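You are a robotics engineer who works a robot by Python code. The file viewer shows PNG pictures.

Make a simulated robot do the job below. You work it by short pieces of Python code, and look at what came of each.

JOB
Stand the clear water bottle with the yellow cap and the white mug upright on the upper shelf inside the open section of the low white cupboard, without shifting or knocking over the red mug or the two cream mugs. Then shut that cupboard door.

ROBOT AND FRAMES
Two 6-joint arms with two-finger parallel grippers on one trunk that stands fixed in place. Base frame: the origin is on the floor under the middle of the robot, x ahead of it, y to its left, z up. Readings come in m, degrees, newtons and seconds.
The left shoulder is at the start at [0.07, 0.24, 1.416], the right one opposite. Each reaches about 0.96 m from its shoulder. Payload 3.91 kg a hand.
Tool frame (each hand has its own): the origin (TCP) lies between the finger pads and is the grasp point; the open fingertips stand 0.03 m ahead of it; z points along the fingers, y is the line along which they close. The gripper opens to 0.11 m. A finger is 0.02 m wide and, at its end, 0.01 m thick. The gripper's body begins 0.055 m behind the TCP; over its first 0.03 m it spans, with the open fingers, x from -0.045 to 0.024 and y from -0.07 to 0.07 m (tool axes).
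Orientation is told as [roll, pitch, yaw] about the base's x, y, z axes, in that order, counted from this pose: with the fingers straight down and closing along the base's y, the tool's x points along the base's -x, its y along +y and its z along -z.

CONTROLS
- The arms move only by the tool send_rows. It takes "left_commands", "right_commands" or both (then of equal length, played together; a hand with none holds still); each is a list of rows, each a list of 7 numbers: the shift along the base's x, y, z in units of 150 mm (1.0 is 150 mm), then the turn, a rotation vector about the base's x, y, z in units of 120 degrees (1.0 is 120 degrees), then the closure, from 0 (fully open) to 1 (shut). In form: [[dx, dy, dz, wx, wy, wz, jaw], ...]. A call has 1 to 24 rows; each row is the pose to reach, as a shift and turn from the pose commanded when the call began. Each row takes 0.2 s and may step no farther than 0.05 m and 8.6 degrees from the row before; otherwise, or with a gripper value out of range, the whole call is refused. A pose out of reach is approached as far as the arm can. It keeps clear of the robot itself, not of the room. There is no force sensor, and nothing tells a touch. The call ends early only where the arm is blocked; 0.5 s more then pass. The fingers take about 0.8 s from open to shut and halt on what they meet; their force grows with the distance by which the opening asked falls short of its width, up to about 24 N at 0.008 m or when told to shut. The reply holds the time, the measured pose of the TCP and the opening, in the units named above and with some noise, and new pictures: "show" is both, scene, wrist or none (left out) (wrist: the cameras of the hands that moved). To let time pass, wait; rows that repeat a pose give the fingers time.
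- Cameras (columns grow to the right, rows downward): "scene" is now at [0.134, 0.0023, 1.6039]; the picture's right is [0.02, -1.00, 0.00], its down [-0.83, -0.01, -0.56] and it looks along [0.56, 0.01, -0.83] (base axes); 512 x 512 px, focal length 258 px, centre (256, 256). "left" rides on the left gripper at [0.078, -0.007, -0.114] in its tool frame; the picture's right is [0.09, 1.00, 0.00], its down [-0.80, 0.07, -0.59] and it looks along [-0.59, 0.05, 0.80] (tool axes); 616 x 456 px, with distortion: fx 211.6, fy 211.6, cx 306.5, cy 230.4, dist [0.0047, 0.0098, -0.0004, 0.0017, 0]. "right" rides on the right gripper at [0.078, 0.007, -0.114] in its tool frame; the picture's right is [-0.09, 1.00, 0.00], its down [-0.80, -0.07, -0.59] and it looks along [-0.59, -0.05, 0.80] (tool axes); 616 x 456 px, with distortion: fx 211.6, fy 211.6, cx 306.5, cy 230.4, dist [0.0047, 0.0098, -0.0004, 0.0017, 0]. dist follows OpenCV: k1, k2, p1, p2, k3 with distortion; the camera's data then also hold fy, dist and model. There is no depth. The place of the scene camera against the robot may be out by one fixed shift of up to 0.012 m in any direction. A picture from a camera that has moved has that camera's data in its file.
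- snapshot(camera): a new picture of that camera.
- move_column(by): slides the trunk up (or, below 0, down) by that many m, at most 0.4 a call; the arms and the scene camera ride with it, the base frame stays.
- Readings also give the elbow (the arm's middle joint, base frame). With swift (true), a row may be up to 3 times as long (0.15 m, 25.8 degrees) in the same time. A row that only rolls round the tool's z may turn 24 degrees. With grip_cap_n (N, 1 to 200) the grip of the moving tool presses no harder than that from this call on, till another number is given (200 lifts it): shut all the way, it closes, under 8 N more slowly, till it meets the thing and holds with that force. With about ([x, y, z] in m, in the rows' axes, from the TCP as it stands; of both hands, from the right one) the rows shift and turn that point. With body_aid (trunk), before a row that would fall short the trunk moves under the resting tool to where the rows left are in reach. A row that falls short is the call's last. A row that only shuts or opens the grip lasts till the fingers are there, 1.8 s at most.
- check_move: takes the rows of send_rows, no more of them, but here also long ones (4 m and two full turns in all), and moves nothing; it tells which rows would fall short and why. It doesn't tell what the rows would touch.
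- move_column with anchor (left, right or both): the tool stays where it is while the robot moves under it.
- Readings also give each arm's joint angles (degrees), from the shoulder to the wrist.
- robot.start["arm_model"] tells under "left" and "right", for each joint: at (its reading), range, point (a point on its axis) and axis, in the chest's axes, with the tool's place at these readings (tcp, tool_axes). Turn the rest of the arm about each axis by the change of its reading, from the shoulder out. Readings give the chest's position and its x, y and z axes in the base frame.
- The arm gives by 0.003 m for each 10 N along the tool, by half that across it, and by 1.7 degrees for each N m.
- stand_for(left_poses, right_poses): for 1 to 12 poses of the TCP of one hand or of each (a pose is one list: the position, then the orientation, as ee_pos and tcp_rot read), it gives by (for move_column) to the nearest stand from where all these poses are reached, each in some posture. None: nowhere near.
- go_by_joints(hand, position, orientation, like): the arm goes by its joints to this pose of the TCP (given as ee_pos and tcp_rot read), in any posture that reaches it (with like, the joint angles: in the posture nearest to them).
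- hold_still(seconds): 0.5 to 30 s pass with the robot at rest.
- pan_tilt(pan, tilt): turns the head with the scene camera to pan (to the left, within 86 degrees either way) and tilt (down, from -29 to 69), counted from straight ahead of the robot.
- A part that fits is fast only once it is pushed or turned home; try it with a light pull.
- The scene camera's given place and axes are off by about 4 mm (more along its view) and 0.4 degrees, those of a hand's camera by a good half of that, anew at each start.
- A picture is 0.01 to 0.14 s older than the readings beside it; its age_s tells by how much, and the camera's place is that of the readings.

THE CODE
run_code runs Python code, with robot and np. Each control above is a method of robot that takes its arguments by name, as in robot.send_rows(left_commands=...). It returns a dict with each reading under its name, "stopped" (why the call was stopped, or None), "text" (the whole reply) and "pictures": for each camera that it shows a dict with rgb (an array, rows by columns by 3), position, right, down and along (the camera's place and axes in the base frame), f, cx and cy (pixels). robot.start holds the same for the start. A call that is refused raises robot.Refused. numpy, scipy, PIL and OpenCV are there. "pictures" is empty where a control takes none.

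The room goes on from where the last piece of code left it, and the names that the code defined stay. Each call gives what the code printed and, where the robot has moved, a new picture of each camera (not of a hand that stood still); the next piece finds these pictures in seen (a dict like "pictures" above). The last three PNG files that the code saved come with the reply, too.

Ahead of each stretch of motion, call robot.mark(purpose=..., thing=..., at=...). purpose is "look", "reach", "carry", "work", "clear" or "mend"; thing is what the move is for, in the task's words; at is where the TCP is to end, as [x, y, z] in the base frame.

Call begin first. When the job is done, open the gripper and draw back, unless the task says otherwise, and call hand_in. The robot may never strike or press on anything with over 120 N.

Request:
begin()

```text
The code runs in /workdir/runs/start0.
time_s: 0.0
left_ee_pos: [0.6127, 0.3266, 1.0149]
left_tcp_rot: [0.0, -0.2, -0.1]
left_opening: 0.1098
left_joint angles: [27.7, 11.2, 0.0, 88.0, 11.1, -115.4, -0.4]
left_elbow: [0.2764, 0.3221, 1.0688]
right_ee_pos: [0.6128, -0.1528, 1.0157]
right_tcp_rot: [0.0, 0.0, 0.1]
right_opening: 0.1098
right_joint angles: [28.1, -11.2, 0.0, 87.4, -10.9, -115.4, 0.6]
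right_elbow: [0.2777, -0.1652, 1.0724]
trunk travel left (down, up): [-0.911, 0.029]
chest position: [0.0039, 0.0016, 1.4152]
chest axes: [[1.0, 0.0, -0.0032], [0.0, 1.0, -0.0007], [0.0032, 0.0007, 1.0]]
head pan, tilt: [0.9, 55.7]
at 0 s; pictures: scene, right, left
```

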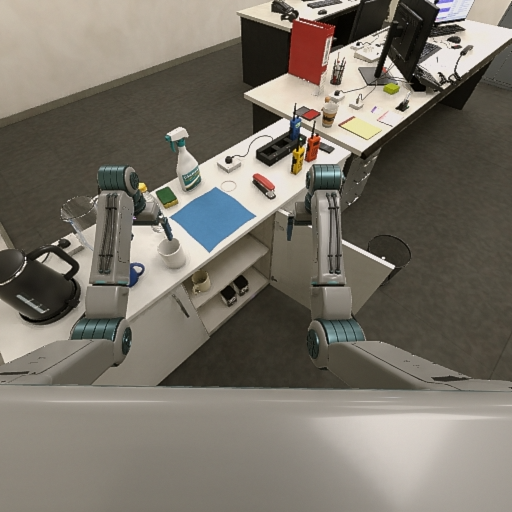

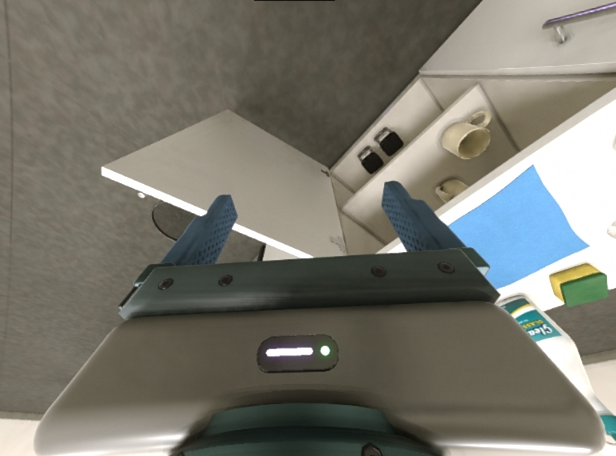

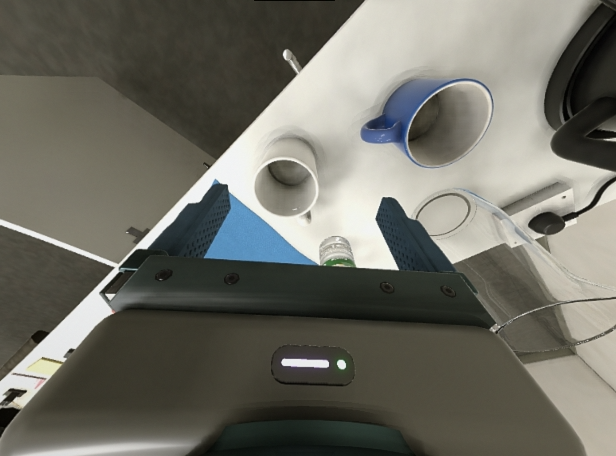

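```python
from PIL import Image
import cv2
print(robot.start.keys())
for k,v in robot.start['pictures'].items():
    print(k,{a:b for a,b in v.items() if a!='rgb'})
print(robot.start['arm_model'])
def save(rgb,name,box=None,s=2):
    im=Image.fromarray(rgb)
    if box: im=im.crop(box)
    im=im.resize((int(im.width*s),int(im.height*s)),Image.LANCZOS)
    im.save(name)
P0=robot.start['pictures']
save(P0['scene']['rgb'],'a.png',(0,90,420,400),3.4)
save(P0['right']['rgb'],'b.png',None,2.2)
save(P0['left']['rgb'],'c.png',None,2.2)
print([m for m in dir(robot) if not m.startswith('_')])
```

```text
dict_keys(['stopped', 'text', 'time_s', 'left_ee_pos', 'left_tcp_rot', 'left_opening', 'left_joint angles', 'left_elbow', 'right_ee_pos', 'right_tcp_rot', 'right_opening', 'right_joint angles', 'right_elbow', 'trunk travel left (down, up)', 'chest position', 'chest axes', 'head pan, tilt', 'pictures', 'arm_model'])
scene {'position': array([0.134 , 0.0023, 1.6039]), 'right': array([ 1.530e-02, -9.999e-01,  6.000e-04]), 'down': array([-0.8278, -0.013 , -0.5608]), 'along': array([ 0.5608,  0.008 , -0.8279]), 'f': 257.9, 'cx': 256.0, 'cy': 256.0, 'age_s': 0.024}
right {'position': array([ 0.5358, -0.1476,  1.1308]), 'right': array([ 0.0881,  0.9961, -0.001 ]), 'down': array([ 0.8013, -0.0702,  0.5942]), 'along': array([ 0.5918, -0.0532, -0.8042]), 'f': 211.6, 'cx': 306.5, 'cy': 230.4, 'fy': 211.6, 'dist': array([ 0.0047,  0.0098, -0.0004,  0.0017,  0.    ]), 'model': 'radial', 'age_s': 0.044}
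left {'position': array([0.5338, 0.3206, 1.1288]), 'right': array([-8.690e-02,  9.962e-01, -5.000e-04]), 'down': array([0.7999, 0.07  , 0.5961]), 'along': array([ 0.5939,  0.0515, -0.8029]), 'f': 211.6, 'cx': 306.5, 'cy': 230.4, 'fy': 211.6, 'dist': array([ 0.0047,  0.0098, -0.0004,  0.0017,  0.    ]), 'model': 'radial', 'age_s': 0.024}
{'left': {'at': [27.71, 11.25, 0.0, 87.96, 11.06, -115.41, -0.44], 'range': [[-66.0, 170.0], [-23.0, 147.0], [0.0, 0.0], [2.0, 144.0], [-164.0, 164.0], [-115.0, 115.0], [-172.0, 172.0]], 'point': [[0.0654, 0.1648, 0.001], [0.0654, 0.239, 0.0011], [0.1218, 0.2631, -0.1055], [0.2712, 0.3192, -0.3449], [0.3834, 0.3239, -0.3123], [0.6036, 0.3255, -0.2053], [0.6041, 0.3255, -0.2603]], 'axis': [[0.0, -1.0, -0.0007], [0.8838, -0.0003, 0.4679], [0.0, 0.0, 0.0], [0.0912, -0.9807, -0.173], [-0.8996, -0.0066, -0.4367], [0.0076, -1.0, -0.0004], [-0.0084, -0.0005, 1.0]], 'slides': [False, False, False, False, False, False, False], 'tcp': [0.6052, 0.3256, -0.3953], 'tool_axes': [[-1.0, 0.0001, -0.0084], [0.0001, 1.0, 0.0005], [0.0084, 0.0005, -1.0]]}, 'right': {'at': [28.09, -11.18, 0.0, 87.45, -10.94, -115.42, 0.55], 'range': [[-66.0, 170.0], [-23.0, 147.0], [0.0, 0.0], [2.0, 144.0], [-164.0, 164.0], [-115.0, 115.0], [-172.0, 172.0]], 'point': [[0.0654, -0.1668, 0.0008], [0.0654, -0.241, 0.0007], [0.1226, -0.2171, -0.1055], [0.2736, -0.1613, -0.344], [0.3858, -0.1564, -0.3115], [0.6062, -0.1544, -0.2051], [0.6066, -0.1543, -0.2601]], 'axis': [[0.0, -1.0, -0.0007], [-0.8807, 0.0003, -0.4737], [0.0, 0.0, 0.0], [0.0918, -0.9809, -0.1714], [0.9005, 0.0083, 0.4348], [0.0095, -1.0, -0.0005], [0.0062, 0.0006, -1.0]], 'slides': [False, False, False, False, False, False, False], 'tcp': [0.6074, -0.1543, -0.3951], 'tool_axes': [[-1.0, 0.0002, -0.0062], [0.0002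, 1.0, 0.0006], [0.0062, 0.0006, -1.0]]}}
['Refused', 'start']
at 0 s; pictures: a.png, b.png, c.png
```

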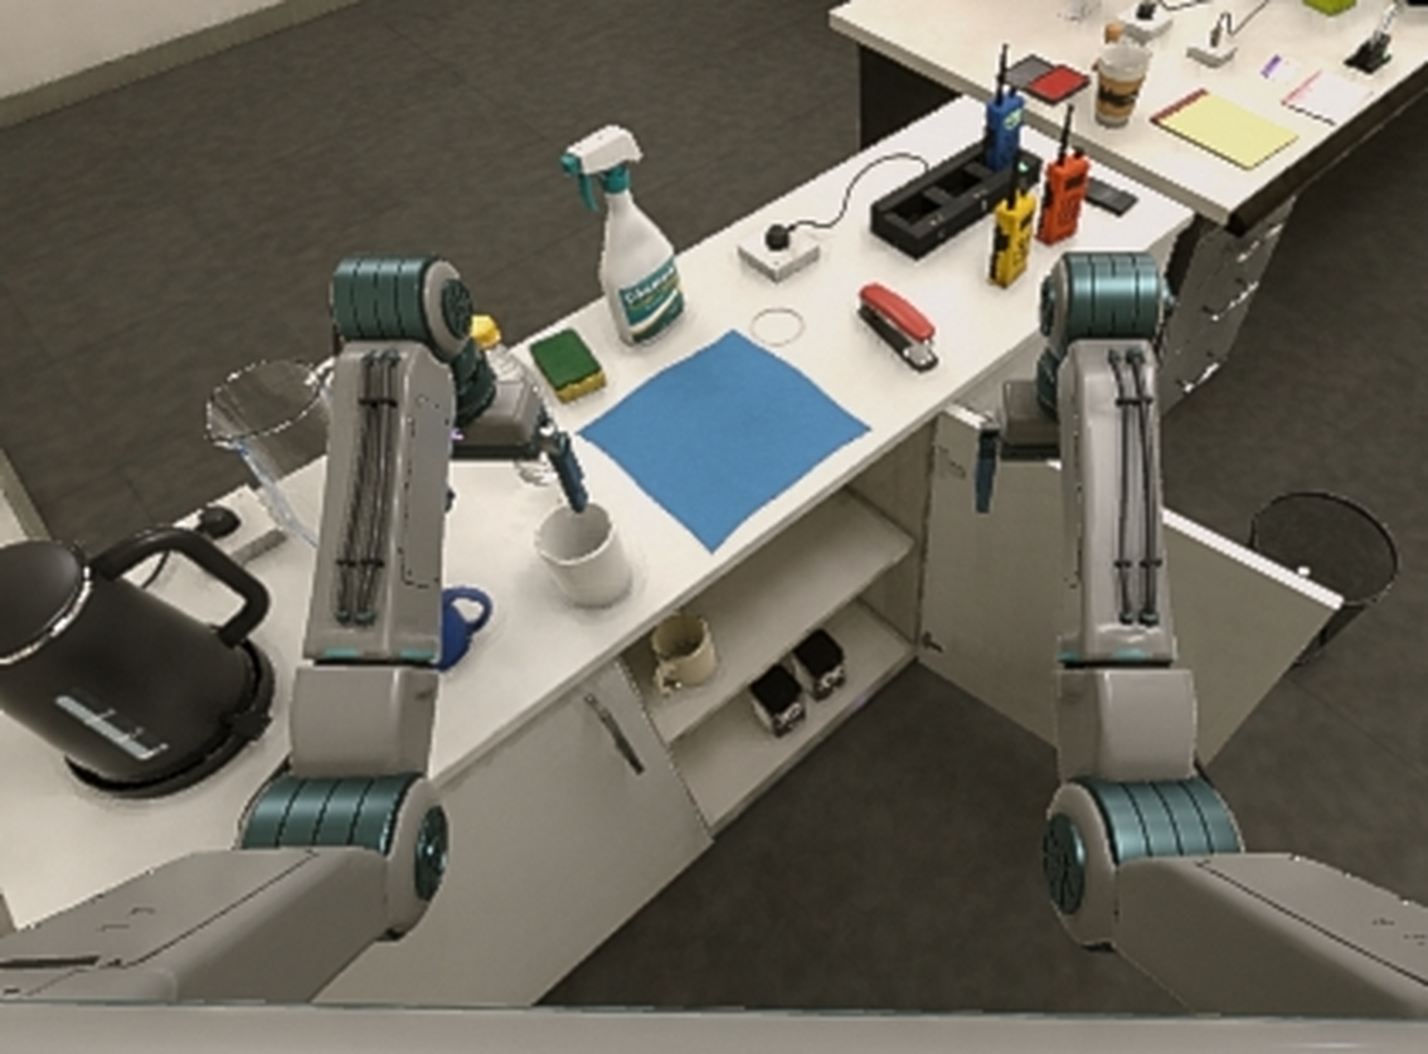

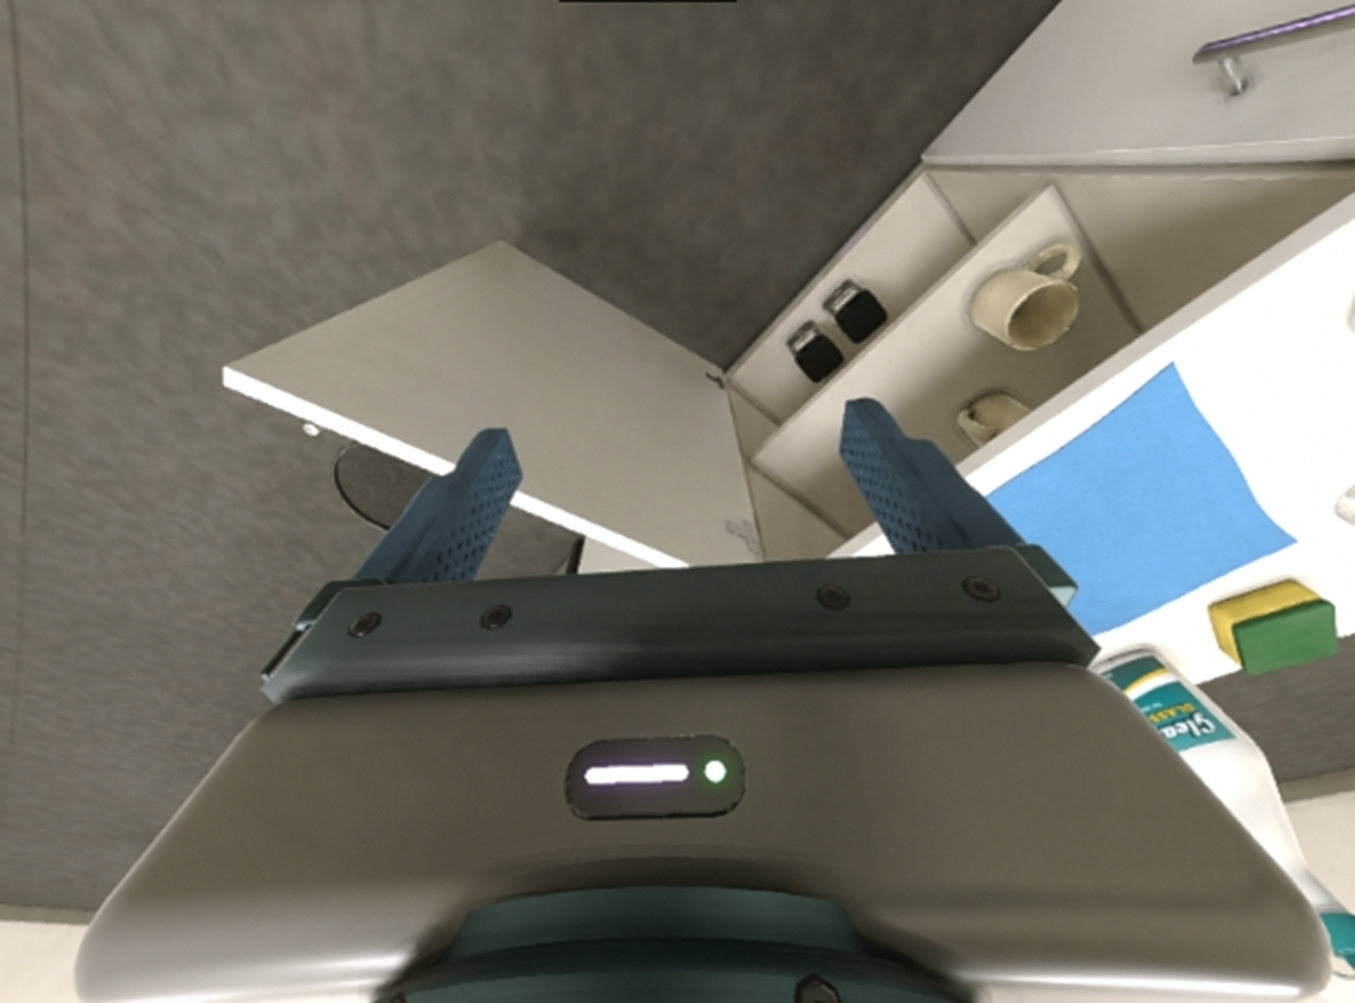

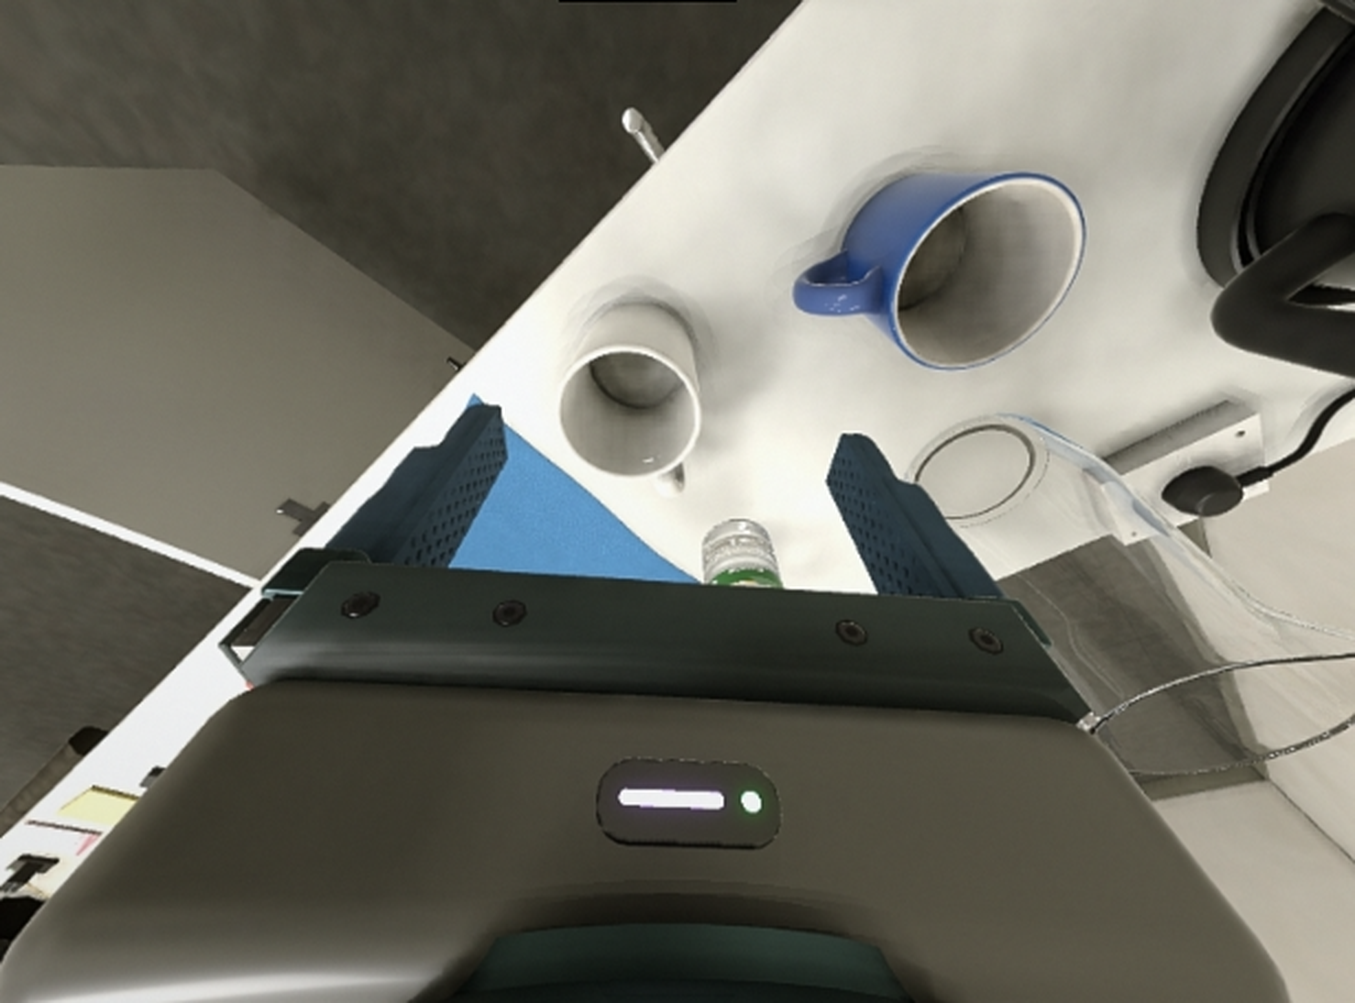

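```python
from PIL import ImageDraw
from scipy.spatial.transform import Rotation as Rot
from scipy.optimize import least_squares
np.set_printoptions(precision=4,suppress=True)
def K(c): return np.array([[c['f'],0,c['cx']],[0,c.get('fy',c['f']),c['cy']],[0,0,1.]])
def Rc(c): return np.array([c['right'],c['down'],c['along']])
def ray(c,u,v):
    d=np.array(c.get('dist',np.zeros(5)),float)
    p=cv2.undistortPoints(np.array([[[u,v]]],float),K(c),d)[0,0]
    r=Rc(c).T@np.array([p[0],p[1],1.]); return np.array(c['position']),r/np.linalg.norm(r)
def proj(c,X):
    X=np.atleast_2d(np.array(X,float)); Y=(X-c['position'])@Rc(c).T
    d=np.array(c.get('dist',np.zeros(5)),float)
    p,_=cv2.projectPoints(Y,np.zeros(3),np.zeros(3),K(c),d); return p[:,0,:]
def onz(c,u,v,z):
    o,r=ray(c,u,v); return o+r*(z-o[2])/r[2]
def tri(*obs):
    A=np.zeros((3,3));b=np.zeros(3)
    for c,u,v in obs:
        o,r=ray(c,u,v);M=np.eye(3)-np.outer(r,r);A+=M;b+=M@o
    X=np.linalg.solve(A,b)
    return X,[np.round(proj(c,X)[0]-[u,v],1).tolist() for c,u,v in obs]
def grid(c,name,box,s=6,step=10,pts=None,lines=None,gamma=1.0,g=True):
    rgb=c['rgb']
    if gamma!=1: rgb=(255*(rgb/255.)**gamma).astype(np.uint8)
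    im=Image.fromarray(np.asarray(rgb).astype(np.uint8)).crop(box); im=im.resize((int(im.width*s),int(im.height*s)),Image.BICUBIC)
    d=ImageDraw.Draw(im,'RGBA')
    T=lambda u,v:((u+0.5-box[0])*s,(v+0.5-box[1])*s)
    if g:
      for u in range((box[0]//step+1)*step,box[2],step):
        x=T(u,0)[0]; d.line([(x,0),(x,im.height)],fill=(255,0,0,45)); d.text((x+1,1),str(u),fill=(255,0,0,255))
      for v in range((box[1]//step+1)*step,box[3],step):
        y=T(0,v)[1]; d.line([(0,y),(im.width,y)],fill=(255,0,0,45)); d.text((1,y+1),str(v),fill=(255,0,0,255))
    if pts is not None:
        for u,v in proj(c,pts):
            x,y=T(u,v); d.ellipse([x-2,y-2,x+2,y+2],fill=(0,255,0,255))
    if lines is not None:
        for L in lines:
            L=np.array(L,float)
            if len(L)<12: L=np.vstack([np.linspace(L[i],L[i+1],15) for i in range(len(L)-1)])
            L=L[((L-c['position'])@np.array(c['along']))>0.02]
            if len(L)>1: d.line([T(u,v) for u,v in proj(c,L)],fill=(0,255,0,200),width=1)
    im.save(name)
def snap(cam,n=4):
    rs=[robot.snapshot(camera=cam)['pictures'][cam] for i in range(n)]
    c=dict(rs[0]); c['rgb']=np.mean([r['rgb'] for r in rs],0).round().astype(np.uint8)
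    for k in ['position','right','down','along']: c[k]=np.mean([r[k] for r in rs],0)
    return c
S0=snap('scene');R0=snap('right');L0=snap('left')
print(S0['position'],R0['position'],L0['position'])
grid(S0,'a.png',(120,170,300,350),7)
grid(R0,'b.png',(310,0,616,310),4.4)
grid(L0,'c.png',(180,30,420,290),5)
```

```text
[0.134  0.0023 1.6039] [ 0.5358 -0.1476  1.1308] [0.5338 0.3206 1.1288]
at 0 s; pictures: a.png, b.png, c.png
```

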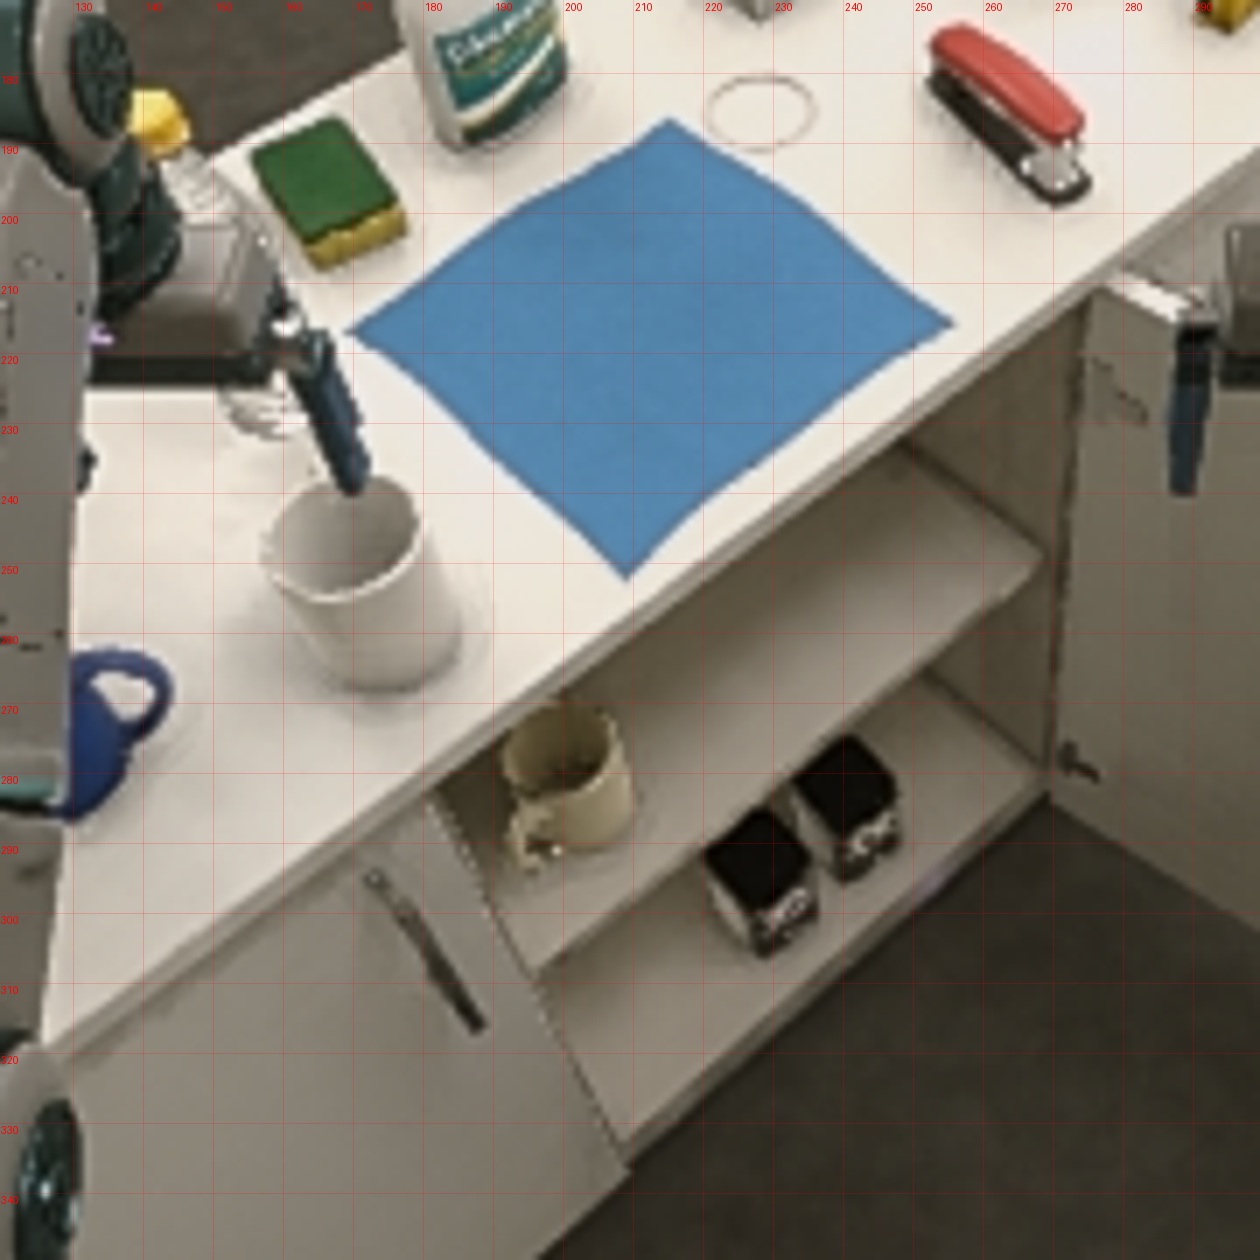

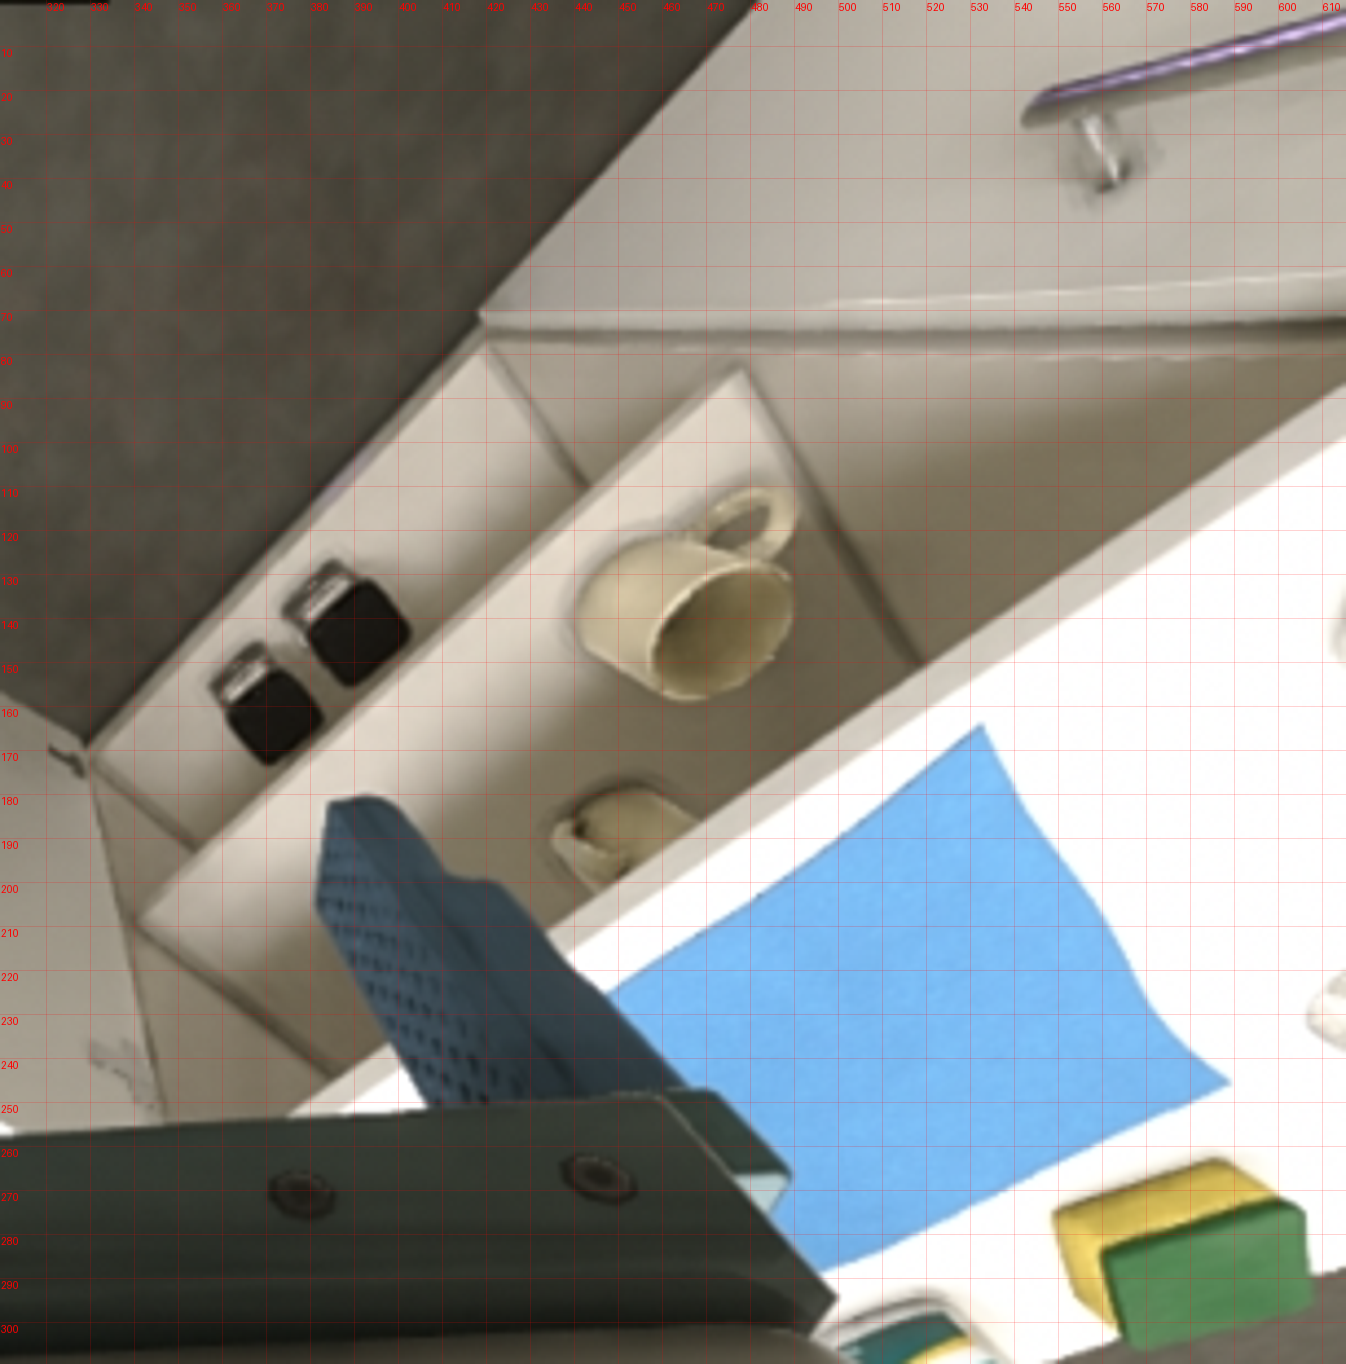

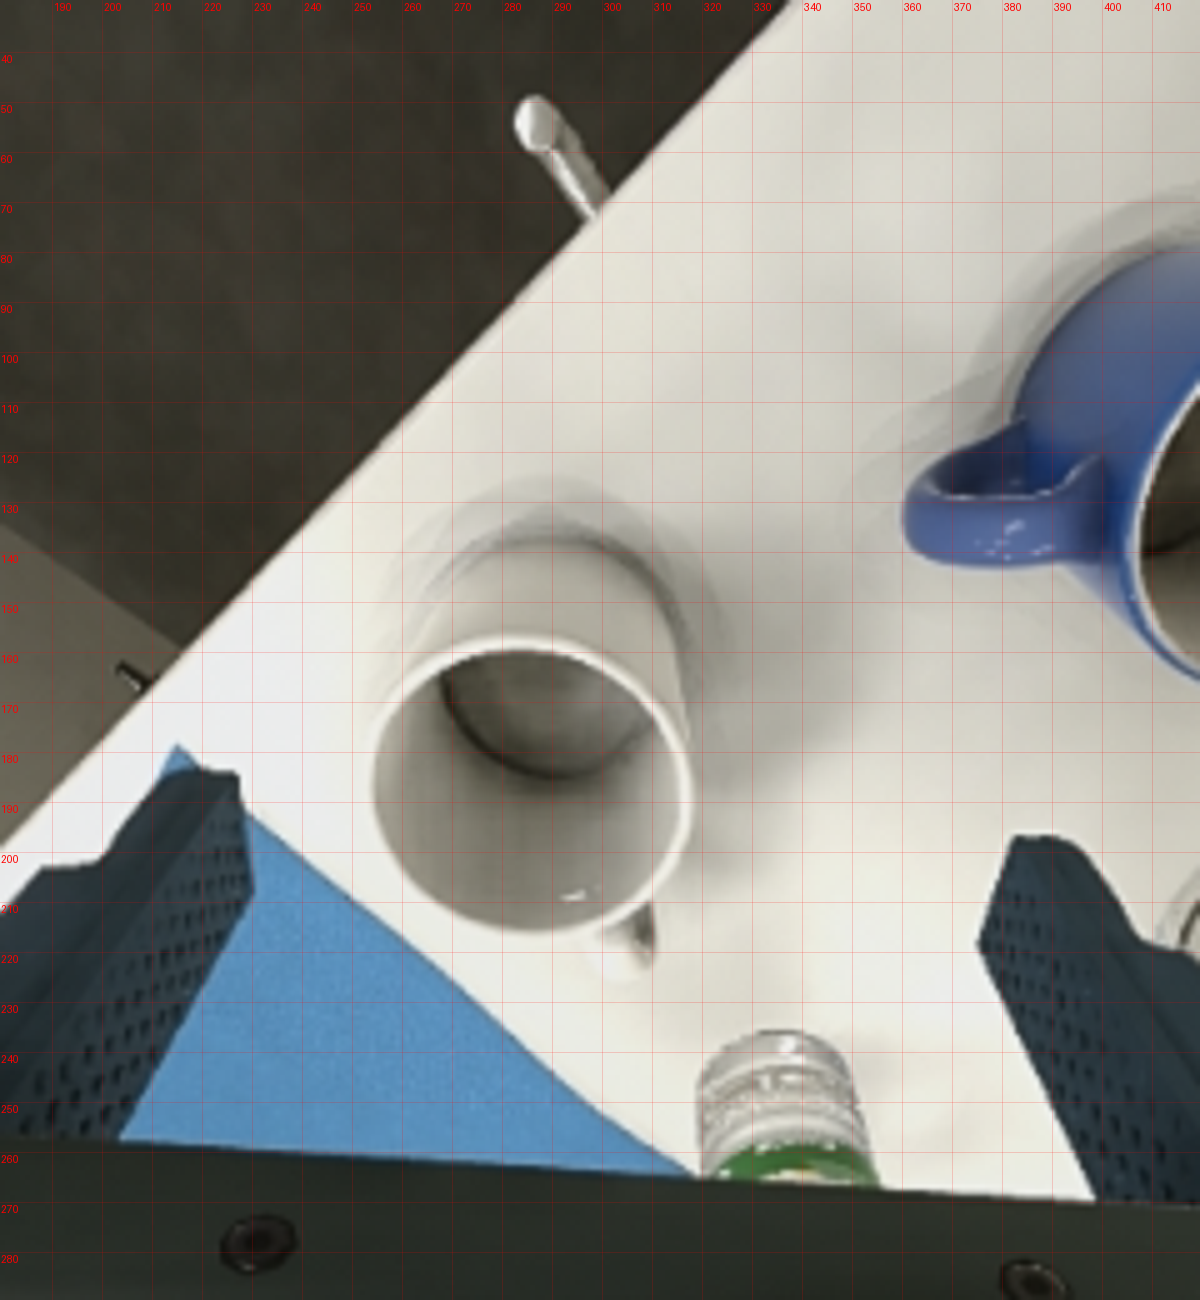

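```python
print('cloth near',tri((S0,209,252.5),(R0,532.7,163.7),(L0,215,178.2)))
print('cloth left',tri((S0,168.7,217),(R0,589.5,245.5)))
print('shelf L front',tri((S0,196,307.5),(R0,478,83)))
print('shelf R front',tri((S0,268.3,248.5),(R0,340.5,208.5)))
print('floor R',tri((S0,268.5,280),(R0,330.5,172)))
print('left door bottom',tri((S0,209.5,337),(R0,418.5,71)))
print('mug rim',tri((S0,168.3,246.5),(L0,285.5,186.8)))
print('cream1 rim',tri((S0,199.5,276.5),(R0,473.5,143)))
print('door top outer',tri((S0,394.3,267),(R0,101.5,171)))
grid(S0,'a.png',(260,170,420,330),7)
grid(R0,'b.png',(80,90,360,280),4.4)
grid(S0,'c.png',(0,160,180,340),7)
```

```text
cloth near (array([0.6823, 0.1858, 0.8067]), [[0.3, 1.1], [1.1, 1.8], [0.0, 0.7]])
cloth left (array([0.8639, 0.3767, 0.804 ]), [[0.0, 0.5], [0.2, 1.1]])
shelf L front (array([0.6026, 0.2861, 0.4685]), [[0.7, 1.0], [1.3, 1.7]])
shelf R front (array([ 0.9434, -0.0563,  0.47  ]), [[0.7, 1.3], [1.2, 1.9]])
floor R (array([ 0.9089, -0.0677,  0.1904]), [[0.5, 0.5], [0.7, 0.6]])
left door bottom (array([0.571 , 0.2717, 0.1264]), [[0.3, 0.3], [0.4, 0.4]])
mug rim (array([0.6416, 0.3051, 0.903 ]), [[-0.1, 0.3], [-0.4, 0.8]])
cream1 rim (array([0.7255, 0.274 , 0.5469]), [[0.3, 0.8], [0.7, 1.3]])
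door top outer (array([ 0.6385, -0.4979,  0.7926]), [[-0.6, 0.9], [-1.5, 2.0]])
at 0 s; pictures: a.png, b.png, c.png
```

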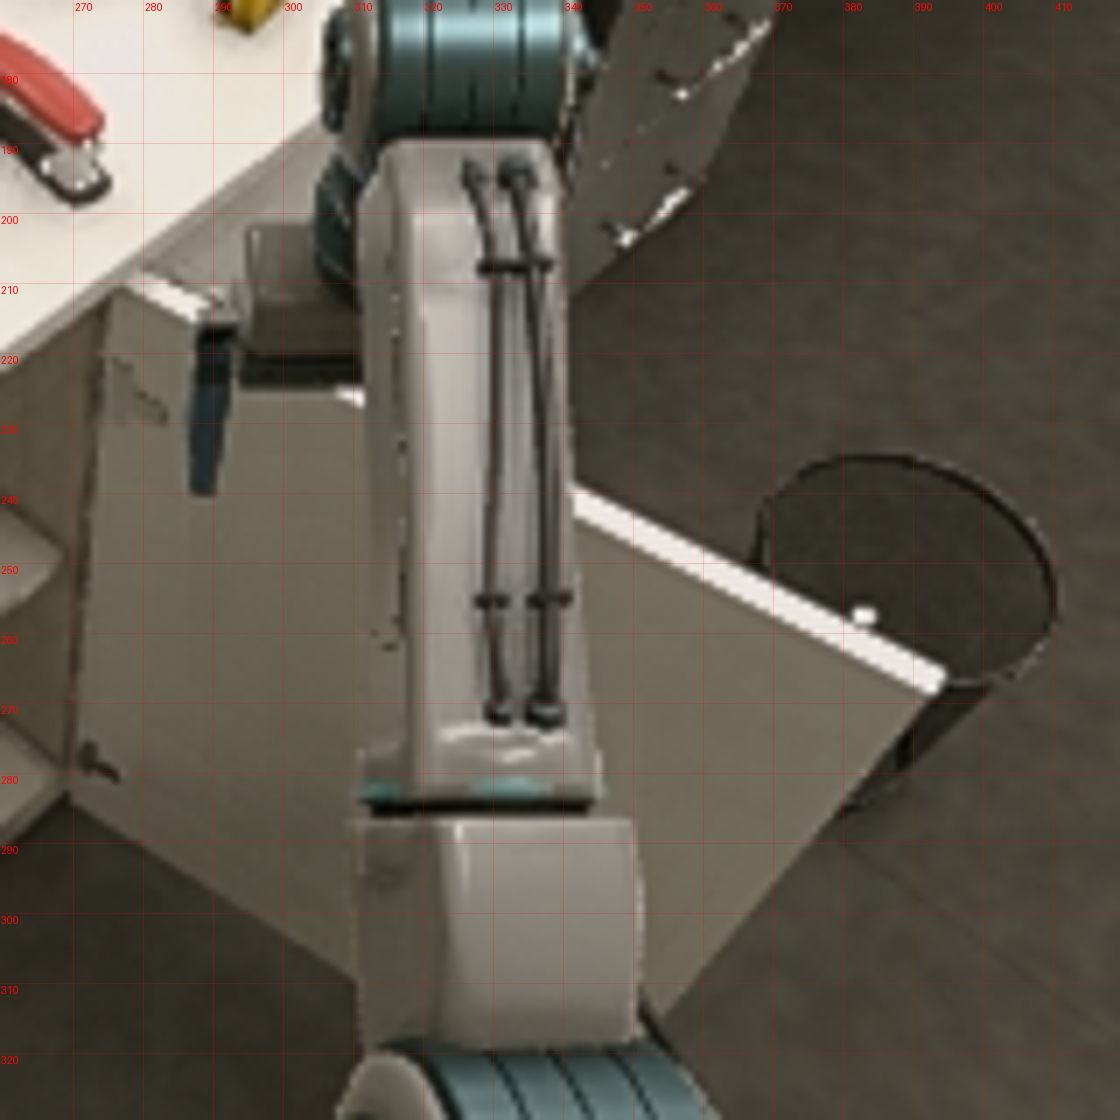

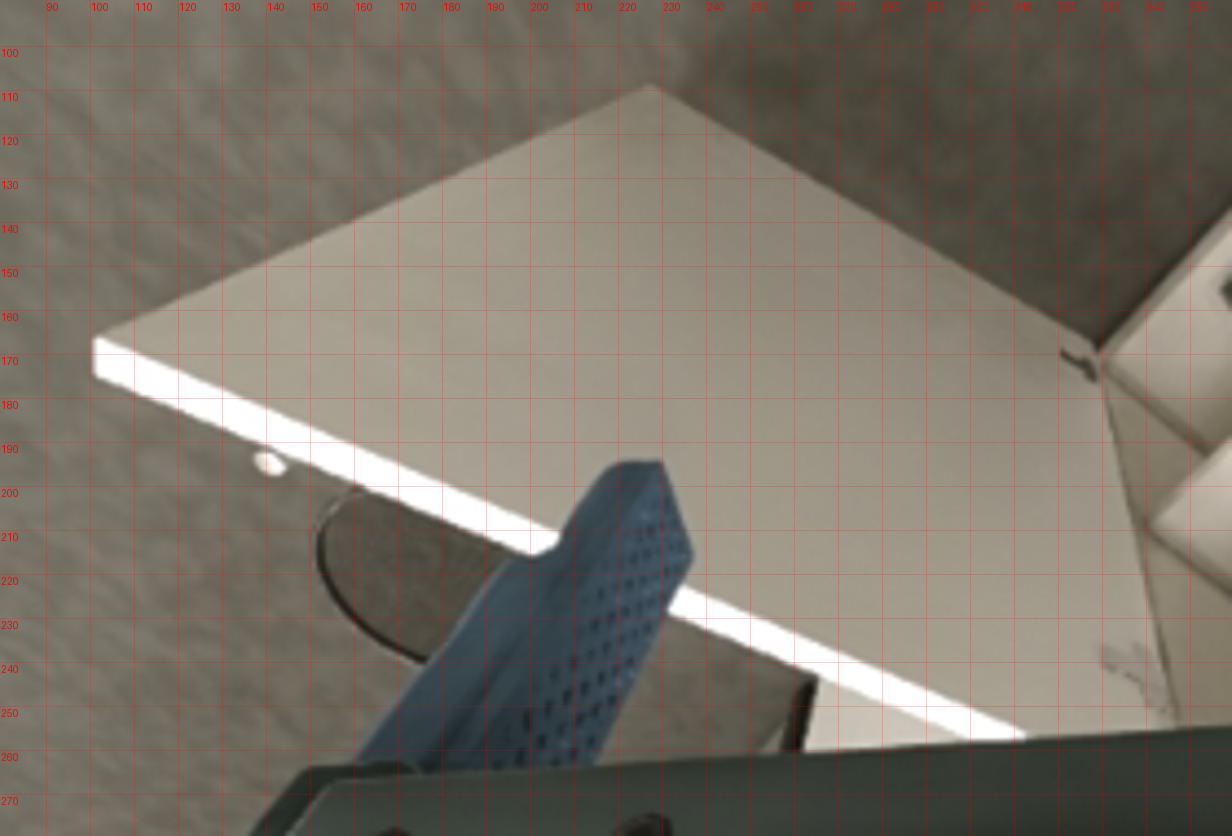

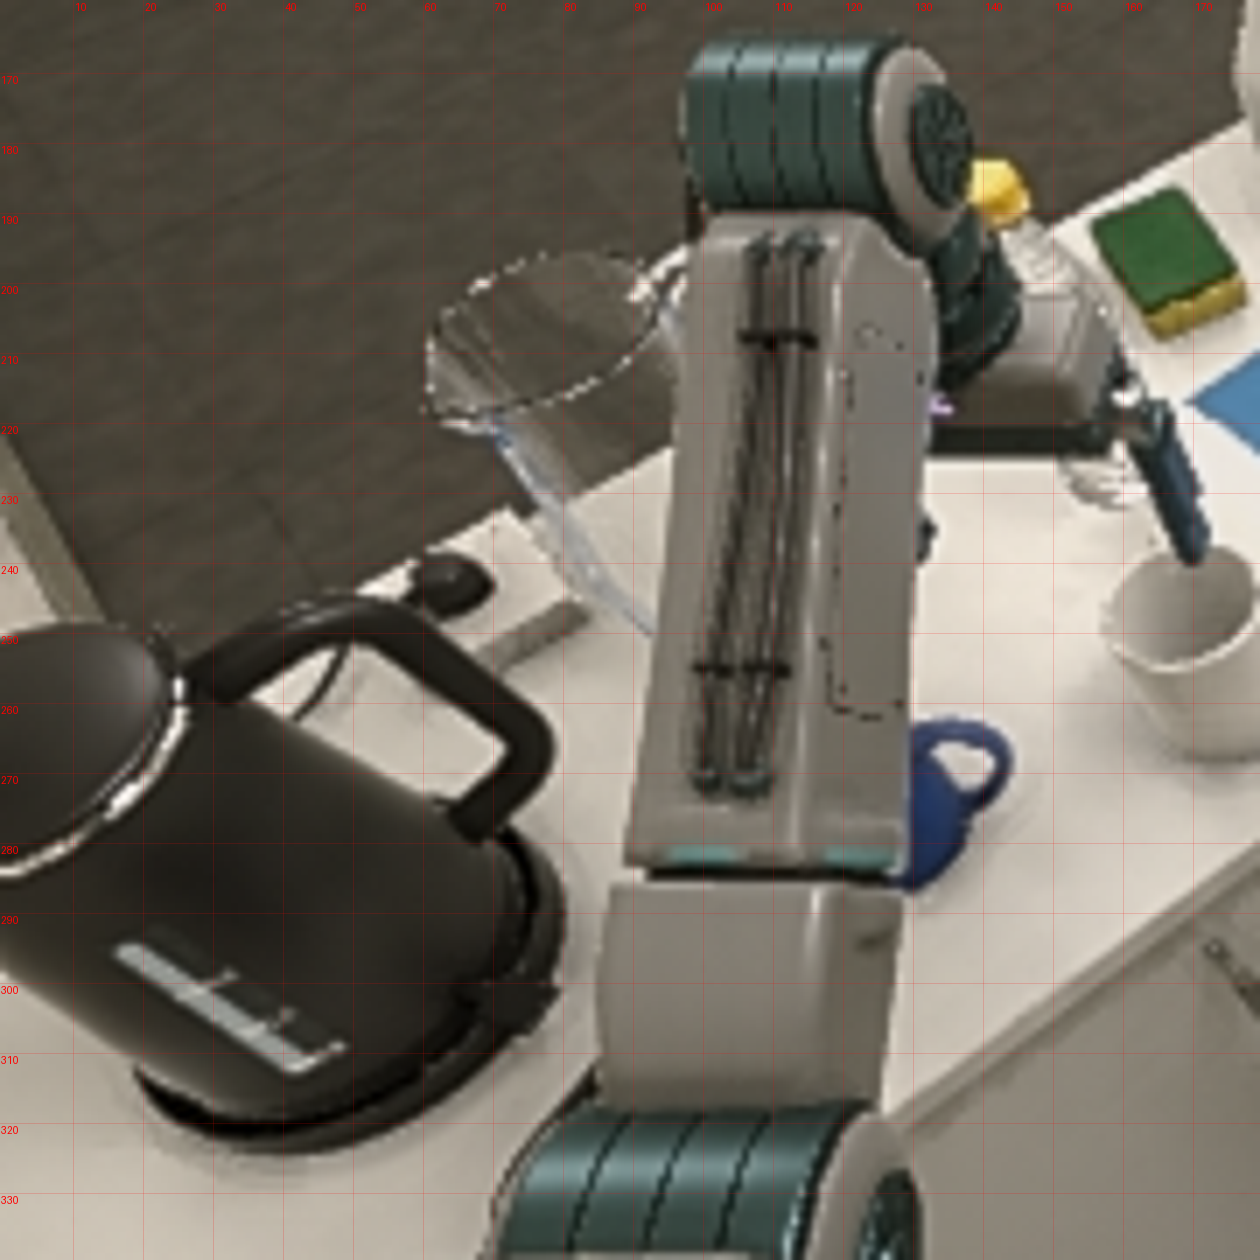

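```python
ZT=0.805
# front top edge from three cameras
E=[onz(L0,*p,ZT) for p in [(337,30),(300,70.5),(250,124),(220,156),(180,199)]]
E2=[onz(R0,*p,ZT) for p in [(615,98.5),(540,145.5),(440,215.5),(388,251.5)]]
E3=[onz(S0,*p,ZT) for p in [(127,317.5),(180,278),(240,234),(298,191.5)]]
for e in (E,E2,E3):
    e=np.array(e);d=e[-1]-e[0];print(np.degrees(np.arctan2(d[1],d[0])),(e[:,0]+e[:,1])/2**.5)
TH=np.radians(45)
def setframe(th):
    global Nn,Aa
    Nn=np.array([np.cos(th),np.sin(th),0]);Aa=np.array([np.sin(th),-np.cos(th),0])
setframe(TH)
def cu(X): X=np.array(X);return np.array([X@Aa,X@Nn,X[...,2]]).T
def W(a,n,z): return a*Aa+n*Nn+np.array([0,0,z])
def circ(c,r,z,n=40): t=np.linspace(0,2*np.pi,n);return np.c_[c[0]+r*np.cos(t),c[1]+r*np.sin(t),np.full(n,z)]
print('mug rim pts',[onz(L0,*p,0.903) for p in [(254,187),(317.7,189),(283,156.7),(287,216.8)]])
print('mug handle tip',onz(L0,303,226,0.87), onz(L0,303,226,0.86))
print('bottle base near',onz(L0,336,235.5,ZT),onz(L0,319,250,ZT+0.01),onz(L0,351,250,ZT+0.01),onz(S0,159,232,ZT))
for z in (0.98,1.0,1.02,1.04): print('cap',z,onz(S0,141.5,184.5,z))
print('cream2',onz(R0,453,191,0.47),cu(onz(R0,453,191,0.47)), 'cream1',cu([0.7255,0.274,0.547]))
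print('blue',onz(L0,448,123,0.90),cu(onz(L0,448,123,0.90)),'handle',onz(L0,360,132,0.86))
print('jug',onz(L0,443,214,0.81),'sponge',onz(S0,167,195,0.83),'spray',onz(S0,190,183,0.81))
print('back edge',cu(onz(S0,150,192,ZT)),cu(onz(S0,177,176,ZT)))
AM=robot.start['arm_model']
CH0=np.array(robot.start['chest position']);CA=np.array(robot.start['chest axes']).T
def fk(h,q,cz=None,full=False):
    m=AM[h];R=np.eye(3);t=np.zeros(3);pts=[]
    for i in range(7):
        p=np.array(m['point'][i]);pts.append(R@p+t)
        if i==2: continue
        ax=np.array(m['axis'][i]);ax=ax/np.linalg.norm(ax)
        Ri=Rot.from_rotvec(ax*np.radians(q[i]-m['at'][i])).as_matrix()
        t=t+R@(p-Ri@p);R=R@Ri
    ch=CH0.copy()
    if cz is not None: ch[2]=cz
    P=CA@(R@np.array(m['tcp'])+t)+ch;RR=CA@R@np.array(m['tool_axes']).T
    if full: return P,RR,np.array(pts)@CA.T+ch
    return P,RR
RD=np.diag([-1.,1,-1])
def rpy2R(r): return Rot.from_euler('xyz',r,degrees=True).as_matrix()@RD
def R2rpy(R): return Rot.from_matrix(R@RD.T).as_euler('xyz',degrees=True)
for h in ('left','right'):
    P,R,pts=fk(h,robot.start[h+'_joint angles'],full=True);print(P,R2rpy(R),pts)
```

```text
-45.048537045823494 [0.5975 0.5975 0.5971 0.597  0.5972]
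-45.0999455501585 [0.5927 0.5891 0.5922 0.5921]
-44.80620799773942 [0.6019 0.6041 0.6044 0.6047]
mug rim pts [array([0.644 , 0.2693, 0.903 ]), array([0.6401, 0.3428, 0.903 ]), array([0.6065, 0.3019, 0.903 ]), array([0.6816, 0.3086, 0.903 ])]
mug handle tip [0.7175 0.3313 0.87  ] [0.7246 0.3317 0.86  ]
bottle base near [0.7806 0.3994 0.805 ] [0.812  0.3696 0.815 ] [0.8064 0.4327 0.815 ] [0.7848 0.399  0.805 ]
cap 0.98 [0.8607 0.4248 0.98  ]
cap 1.0 [0.8374 0.4112 1.    ]
cap 1.02 [0.8141 0.3977 1.02  ]
cap 1.04 [0.7908 0.3842 1.04  ]
cream2 [0.9002 0.3173 0.47  ] [0.4121 0.8609 0.47  ] cream1 [0.3193 0.7068 0.547 ]
blue [0.5618 0.4606 0.9   ] [0.0716 0.7229 0.9   ] handle [0.584  0.3878 0.86  ]
jug [0.7128 0.5775 0.81  ] sponge [0.9701 0.3986 0.83  ] spray [1.0725 0.3197 0.81  ]
back edge [0.37   1.0656 0.805 ] [0.5202 1.0733 0.805 ]
[0.6079 0.3262 1.0178] [-0.0883 -0.3374 -0.0126] [[0.0693 0.1664 1.4159]
 [0.0693 0.2406 1.4159]
 [0.1254 0.2645 1.3091]
 [0.274  0.3202 1.0691]
 [0.3863 0.3249 1.1014]
 [0.6067 0.3265 1.2078]
 [0.6071 0.3264 1.1528]]
[ 0.6101 -0.1526  1.0181] [ 0.0438 -0.1525 -0.0263] [[ 0.0693 -0.1652  1.4159]
 [ 0.0693 -0.2394  1.4159]
 [ 0.1262 -0.2155  1.3095]
 [ 0.2764 -0.1598  1.0705]
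 [ 0.3888 -0.1548  1.1026]
 [ 0.6096 -0.1527  1.2081]
 [ 0.6098 -0.1526  1.1531]]
at 0 s; pictures: none, as the robot has not moved
```

```python
def Rg(yaw,pitch):
    y,p=np.radians([yaw,pitch]);z=np.array([np.cos(y)*np.cos(p),np.sin(y)*np.cos(p),-np.sin(p)]);yy=np.array([-np.sin(y),np.cos(y),0]);return np.c_[np.cross(yy,z),yy,z]
IDX=[0,1,3,4,5,6]
def ik(h,P,R,q0,cz):
    rg=np.array(AM[h]['range'])[IDX];rg[4]=[-115.6,115.6]
    def f(x):
        q=np.zeros(7);q[IDX]=x;p,r=fk(h,q,cz);return np.r_[(p-P)*10,Rot.from_matrix(r@R.T).as_rotvec()]
    x0=np.clip(np.array(q0)[IDX],rg[:,0]+1e-3,rg[:,1]-1e-3)
    s=least_squares(f,x0,bounds=(rg[:,0],rg[:,1]),x_scale=30);q=np.zeros(7);q[IDX]=s.x
    return q,np.linalg.norm(s.fun[:3])/10,np.degrees(np.linalg.norm(s.fun[3:]))
q=robot.start['left_joint angles']
for nm,P,y,p,cz in [('pre',[0.575,0.28,0.94],20,40,1.415),('mug',[0.643,0.306,0.873],20,40,1.415),('stby',[0.62,0.10,0.92],-5,40,1.415),('stby',[0.62,0.10,0.72],-5,40,1.215),('stby',[0.62,0.10,0.57],-5,40,1.06),('stby',[0.62,0.10,0.57],-5,40,0.86),('mid',[0.77,0.085,0.57],0,40,0.86),('place',[0.92,0.08,0.54],5,40,0.86),('place',[0.92,0.08,0.54],5,40,0.78),
   ('bstby',[0.62,0.11,0.61],0,25,0.82),('bplace',[0.83,0.17,0.59],30,25,0.82),('bstby',[0.62,0.11,0.97],0,25,1.18),('bpick',[0.811,0.408,0.925],35,25,1.18)]:
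    q,e,a=ik('left',np.array(P),Rg(y,p),q,cz);print(nm,cz,q.round(0),round(e,4),round(a,1),'elbow',fk('left',q,cz,True)[2][3].round(2))
# bundle adjust of the camera errors
def adj(c,d):
    c=dict(c);Rd=Rot.from_rotvec(d[3:]).as_matrix();c['position']=np.array(c['position'])+d[:3]
    for k in ('right','down','along'): c[k]=Rd@np.array(c[k])
    return c
OBS=[[('S',209,252.5),('R',532.7,163.7),('L',215,178.2)],[('S',168.7,217),('R',589.5,245.5)],[('S',196,307.5),('R',478,83)],[('S',268.3,248.5),('R',340.5,208.5)],[('S',268.5,280),('R',330.5,172)],[('S',209.5,337),('R',418.5,71)],[('S',168.3,246.5),('L',285.5,186.8)],[('S',199.5,276.5),('R',473.5,143)],[('S',392.5,269),('R',101,166)],[('S',394.7,265.7),('R',101,174.7)],[('S',382.8,257.5),('R',141,194.7)],[('R',227,108.7),('L',97,76.5)],[('S',273,278.5),('R',325.5,172),('L',206.5,165.5)],[('S',173,295),('L',286.3,54.3)]]
CAMS={'S':S0,'R':R0,'L':L0}
X0=np.array([tri(*[(CAMS[k],u,v) for k,u,v in o])[0] for o in OBS])
def f(x):
    cs={k:adj(CAMS[k],x[6*i:6*i+6]) for i,k in enumerate('SRL')};X=x[18:].reshape(-1,3);r=[]
    for o,p in zip(OBS,X):
        for k,u,v in o: r+=list((proj(cs[k],p)[0]-[u,v])/0.6)
    r+=list(x[:6]/([.007]*3+[.005]*3))+list(x[6:12]/([.002]*3+[.004]*3))+list(x[12:18]/([.002]*3+[.004]*3))
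    r+=[(X[0,2]-X[1,2])/.002,(X[2,2]-X[3,2])/.002,(X[8,2]-X[9,2])/.002]
    return np.array(r)
s=least_squares(f,np.r_[np.zeros(18),X0.ravel()],loss='soft_l1');print(s.x[:18].reshape(3,6),s.cost);XX=s.x[18:].reshape(-1,3);print(np.c_[XX,cu(XX)[:,:2]])
```

```text
pre 1.415 [ -1.  -2.   0. 103. -20. -55.  24.] 0.0 0.0 elbow [0.08 0.23 1.01]
mug 1.415 [  8.   2.   0.  82. -20. -44.  29.] 0.0 0.0 elbow [0.15 0.25 1.01]
stby 1.415 [  4. -18.   0.  92. -12. -46.  -8.] 0.0 0.0 elbow [0.11 0.12 1.03]
stby 1.215 [  4. -18.   0.  92. -12. -46.  -8.] 0.0 0.0 elbow [0.11 0.12 0.83]
stby 1.06 [  4. -18.   0.  92. -12. -46.  -8.] 0.0 0.0 elbow [0.11 0.11 0.67]
stby 0.86 [ 14. -23.   0. 114. -11. -78. -14.] 0.0039 4.1 elbow [0.18 0.08 0.5 ]
mid 0.86 [ 33. -19.   0.  84. -20. -67.   2.] 0.0 0.0 elbow [0.3  0.1  0.55]
place 0.86 [ 60. -14.   0.  31. -26. -44.  25.] 0.0 0.0 elbow [0.42 0.14 0.68]
place 0.78 [ 61. -14.   0.  41. -22. -54.  20.] 0.0 0.0 elbow [0.43 0.14 0.61]
bstby 0.82 [ 14. -23.   0. 121.  -7. -71. -15.] 0.0082 8.6 elbow [0.18 0.08 0.46]
bplace 0.82 [ 42. -17.   0.  71. -51. -60.  38.] 0.0 0.0 elbow [0.35 0.12 0.54]
bstby 1.18 [ 14. -23.   0. 121.  -7. -71. -15.] 0.0082 8.6 elbow [0.18 0.08 0.82]
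bpick 1.18 [ 38.   8.   0.  77. -28. -59.  35.] 0.0 0.0 elbow [0.33 0.3  0.87]
[[-0.0012 -0.0029 -0.0005  0.0017  0.0054 -0.0041]
 [ 0.0011  0.0002 -0.0001 -0.0015 -0.0011 -0.0003]
 [-0.0009  0.      0.0002 -0.0008 -0.0009  0.0004]] 4.353137307981321
[[ 0.6817  0.1845  0.8043  0.3516  0.6125]
 [ 0.8606  0.3716  0.8047  0.3457  0.8713]
 [ 0.602   0.2875  0.458   0.2223  0.629 ]
 [ 0.9456 -0.059   0.4579  0.7104  0.6269]
 [ 0.9244 -0.0693  0.1476  0.7026  0.6047]
 [ 0.5722  0.277   0.1031  0.2087  0.6005]
 [ 0.6452  0.3046  0.8919  0.2408  0.6716]
 [ 0.725   0.2732  0.5419  0.3194  0.7059]
 [ 0.6327 -0.5032  0.7786  0.8032  0.0916]
 [ 0.6472 -0.514   0.7784  0.8211  0.0942]
 [ 0.7032 -0.4971  0.7463  0.8488  0.1457]
 [ 0.6289 -0.5029  0.0835  0.8003  0.0891]
 [ 0.9017 -0.0954  0.2023  0.705   0.5701]
 [ 0.5176  0.2931  0.781   0.1587  0.5732]]
at 0 s; pictures: none, as the robot has not moved
```

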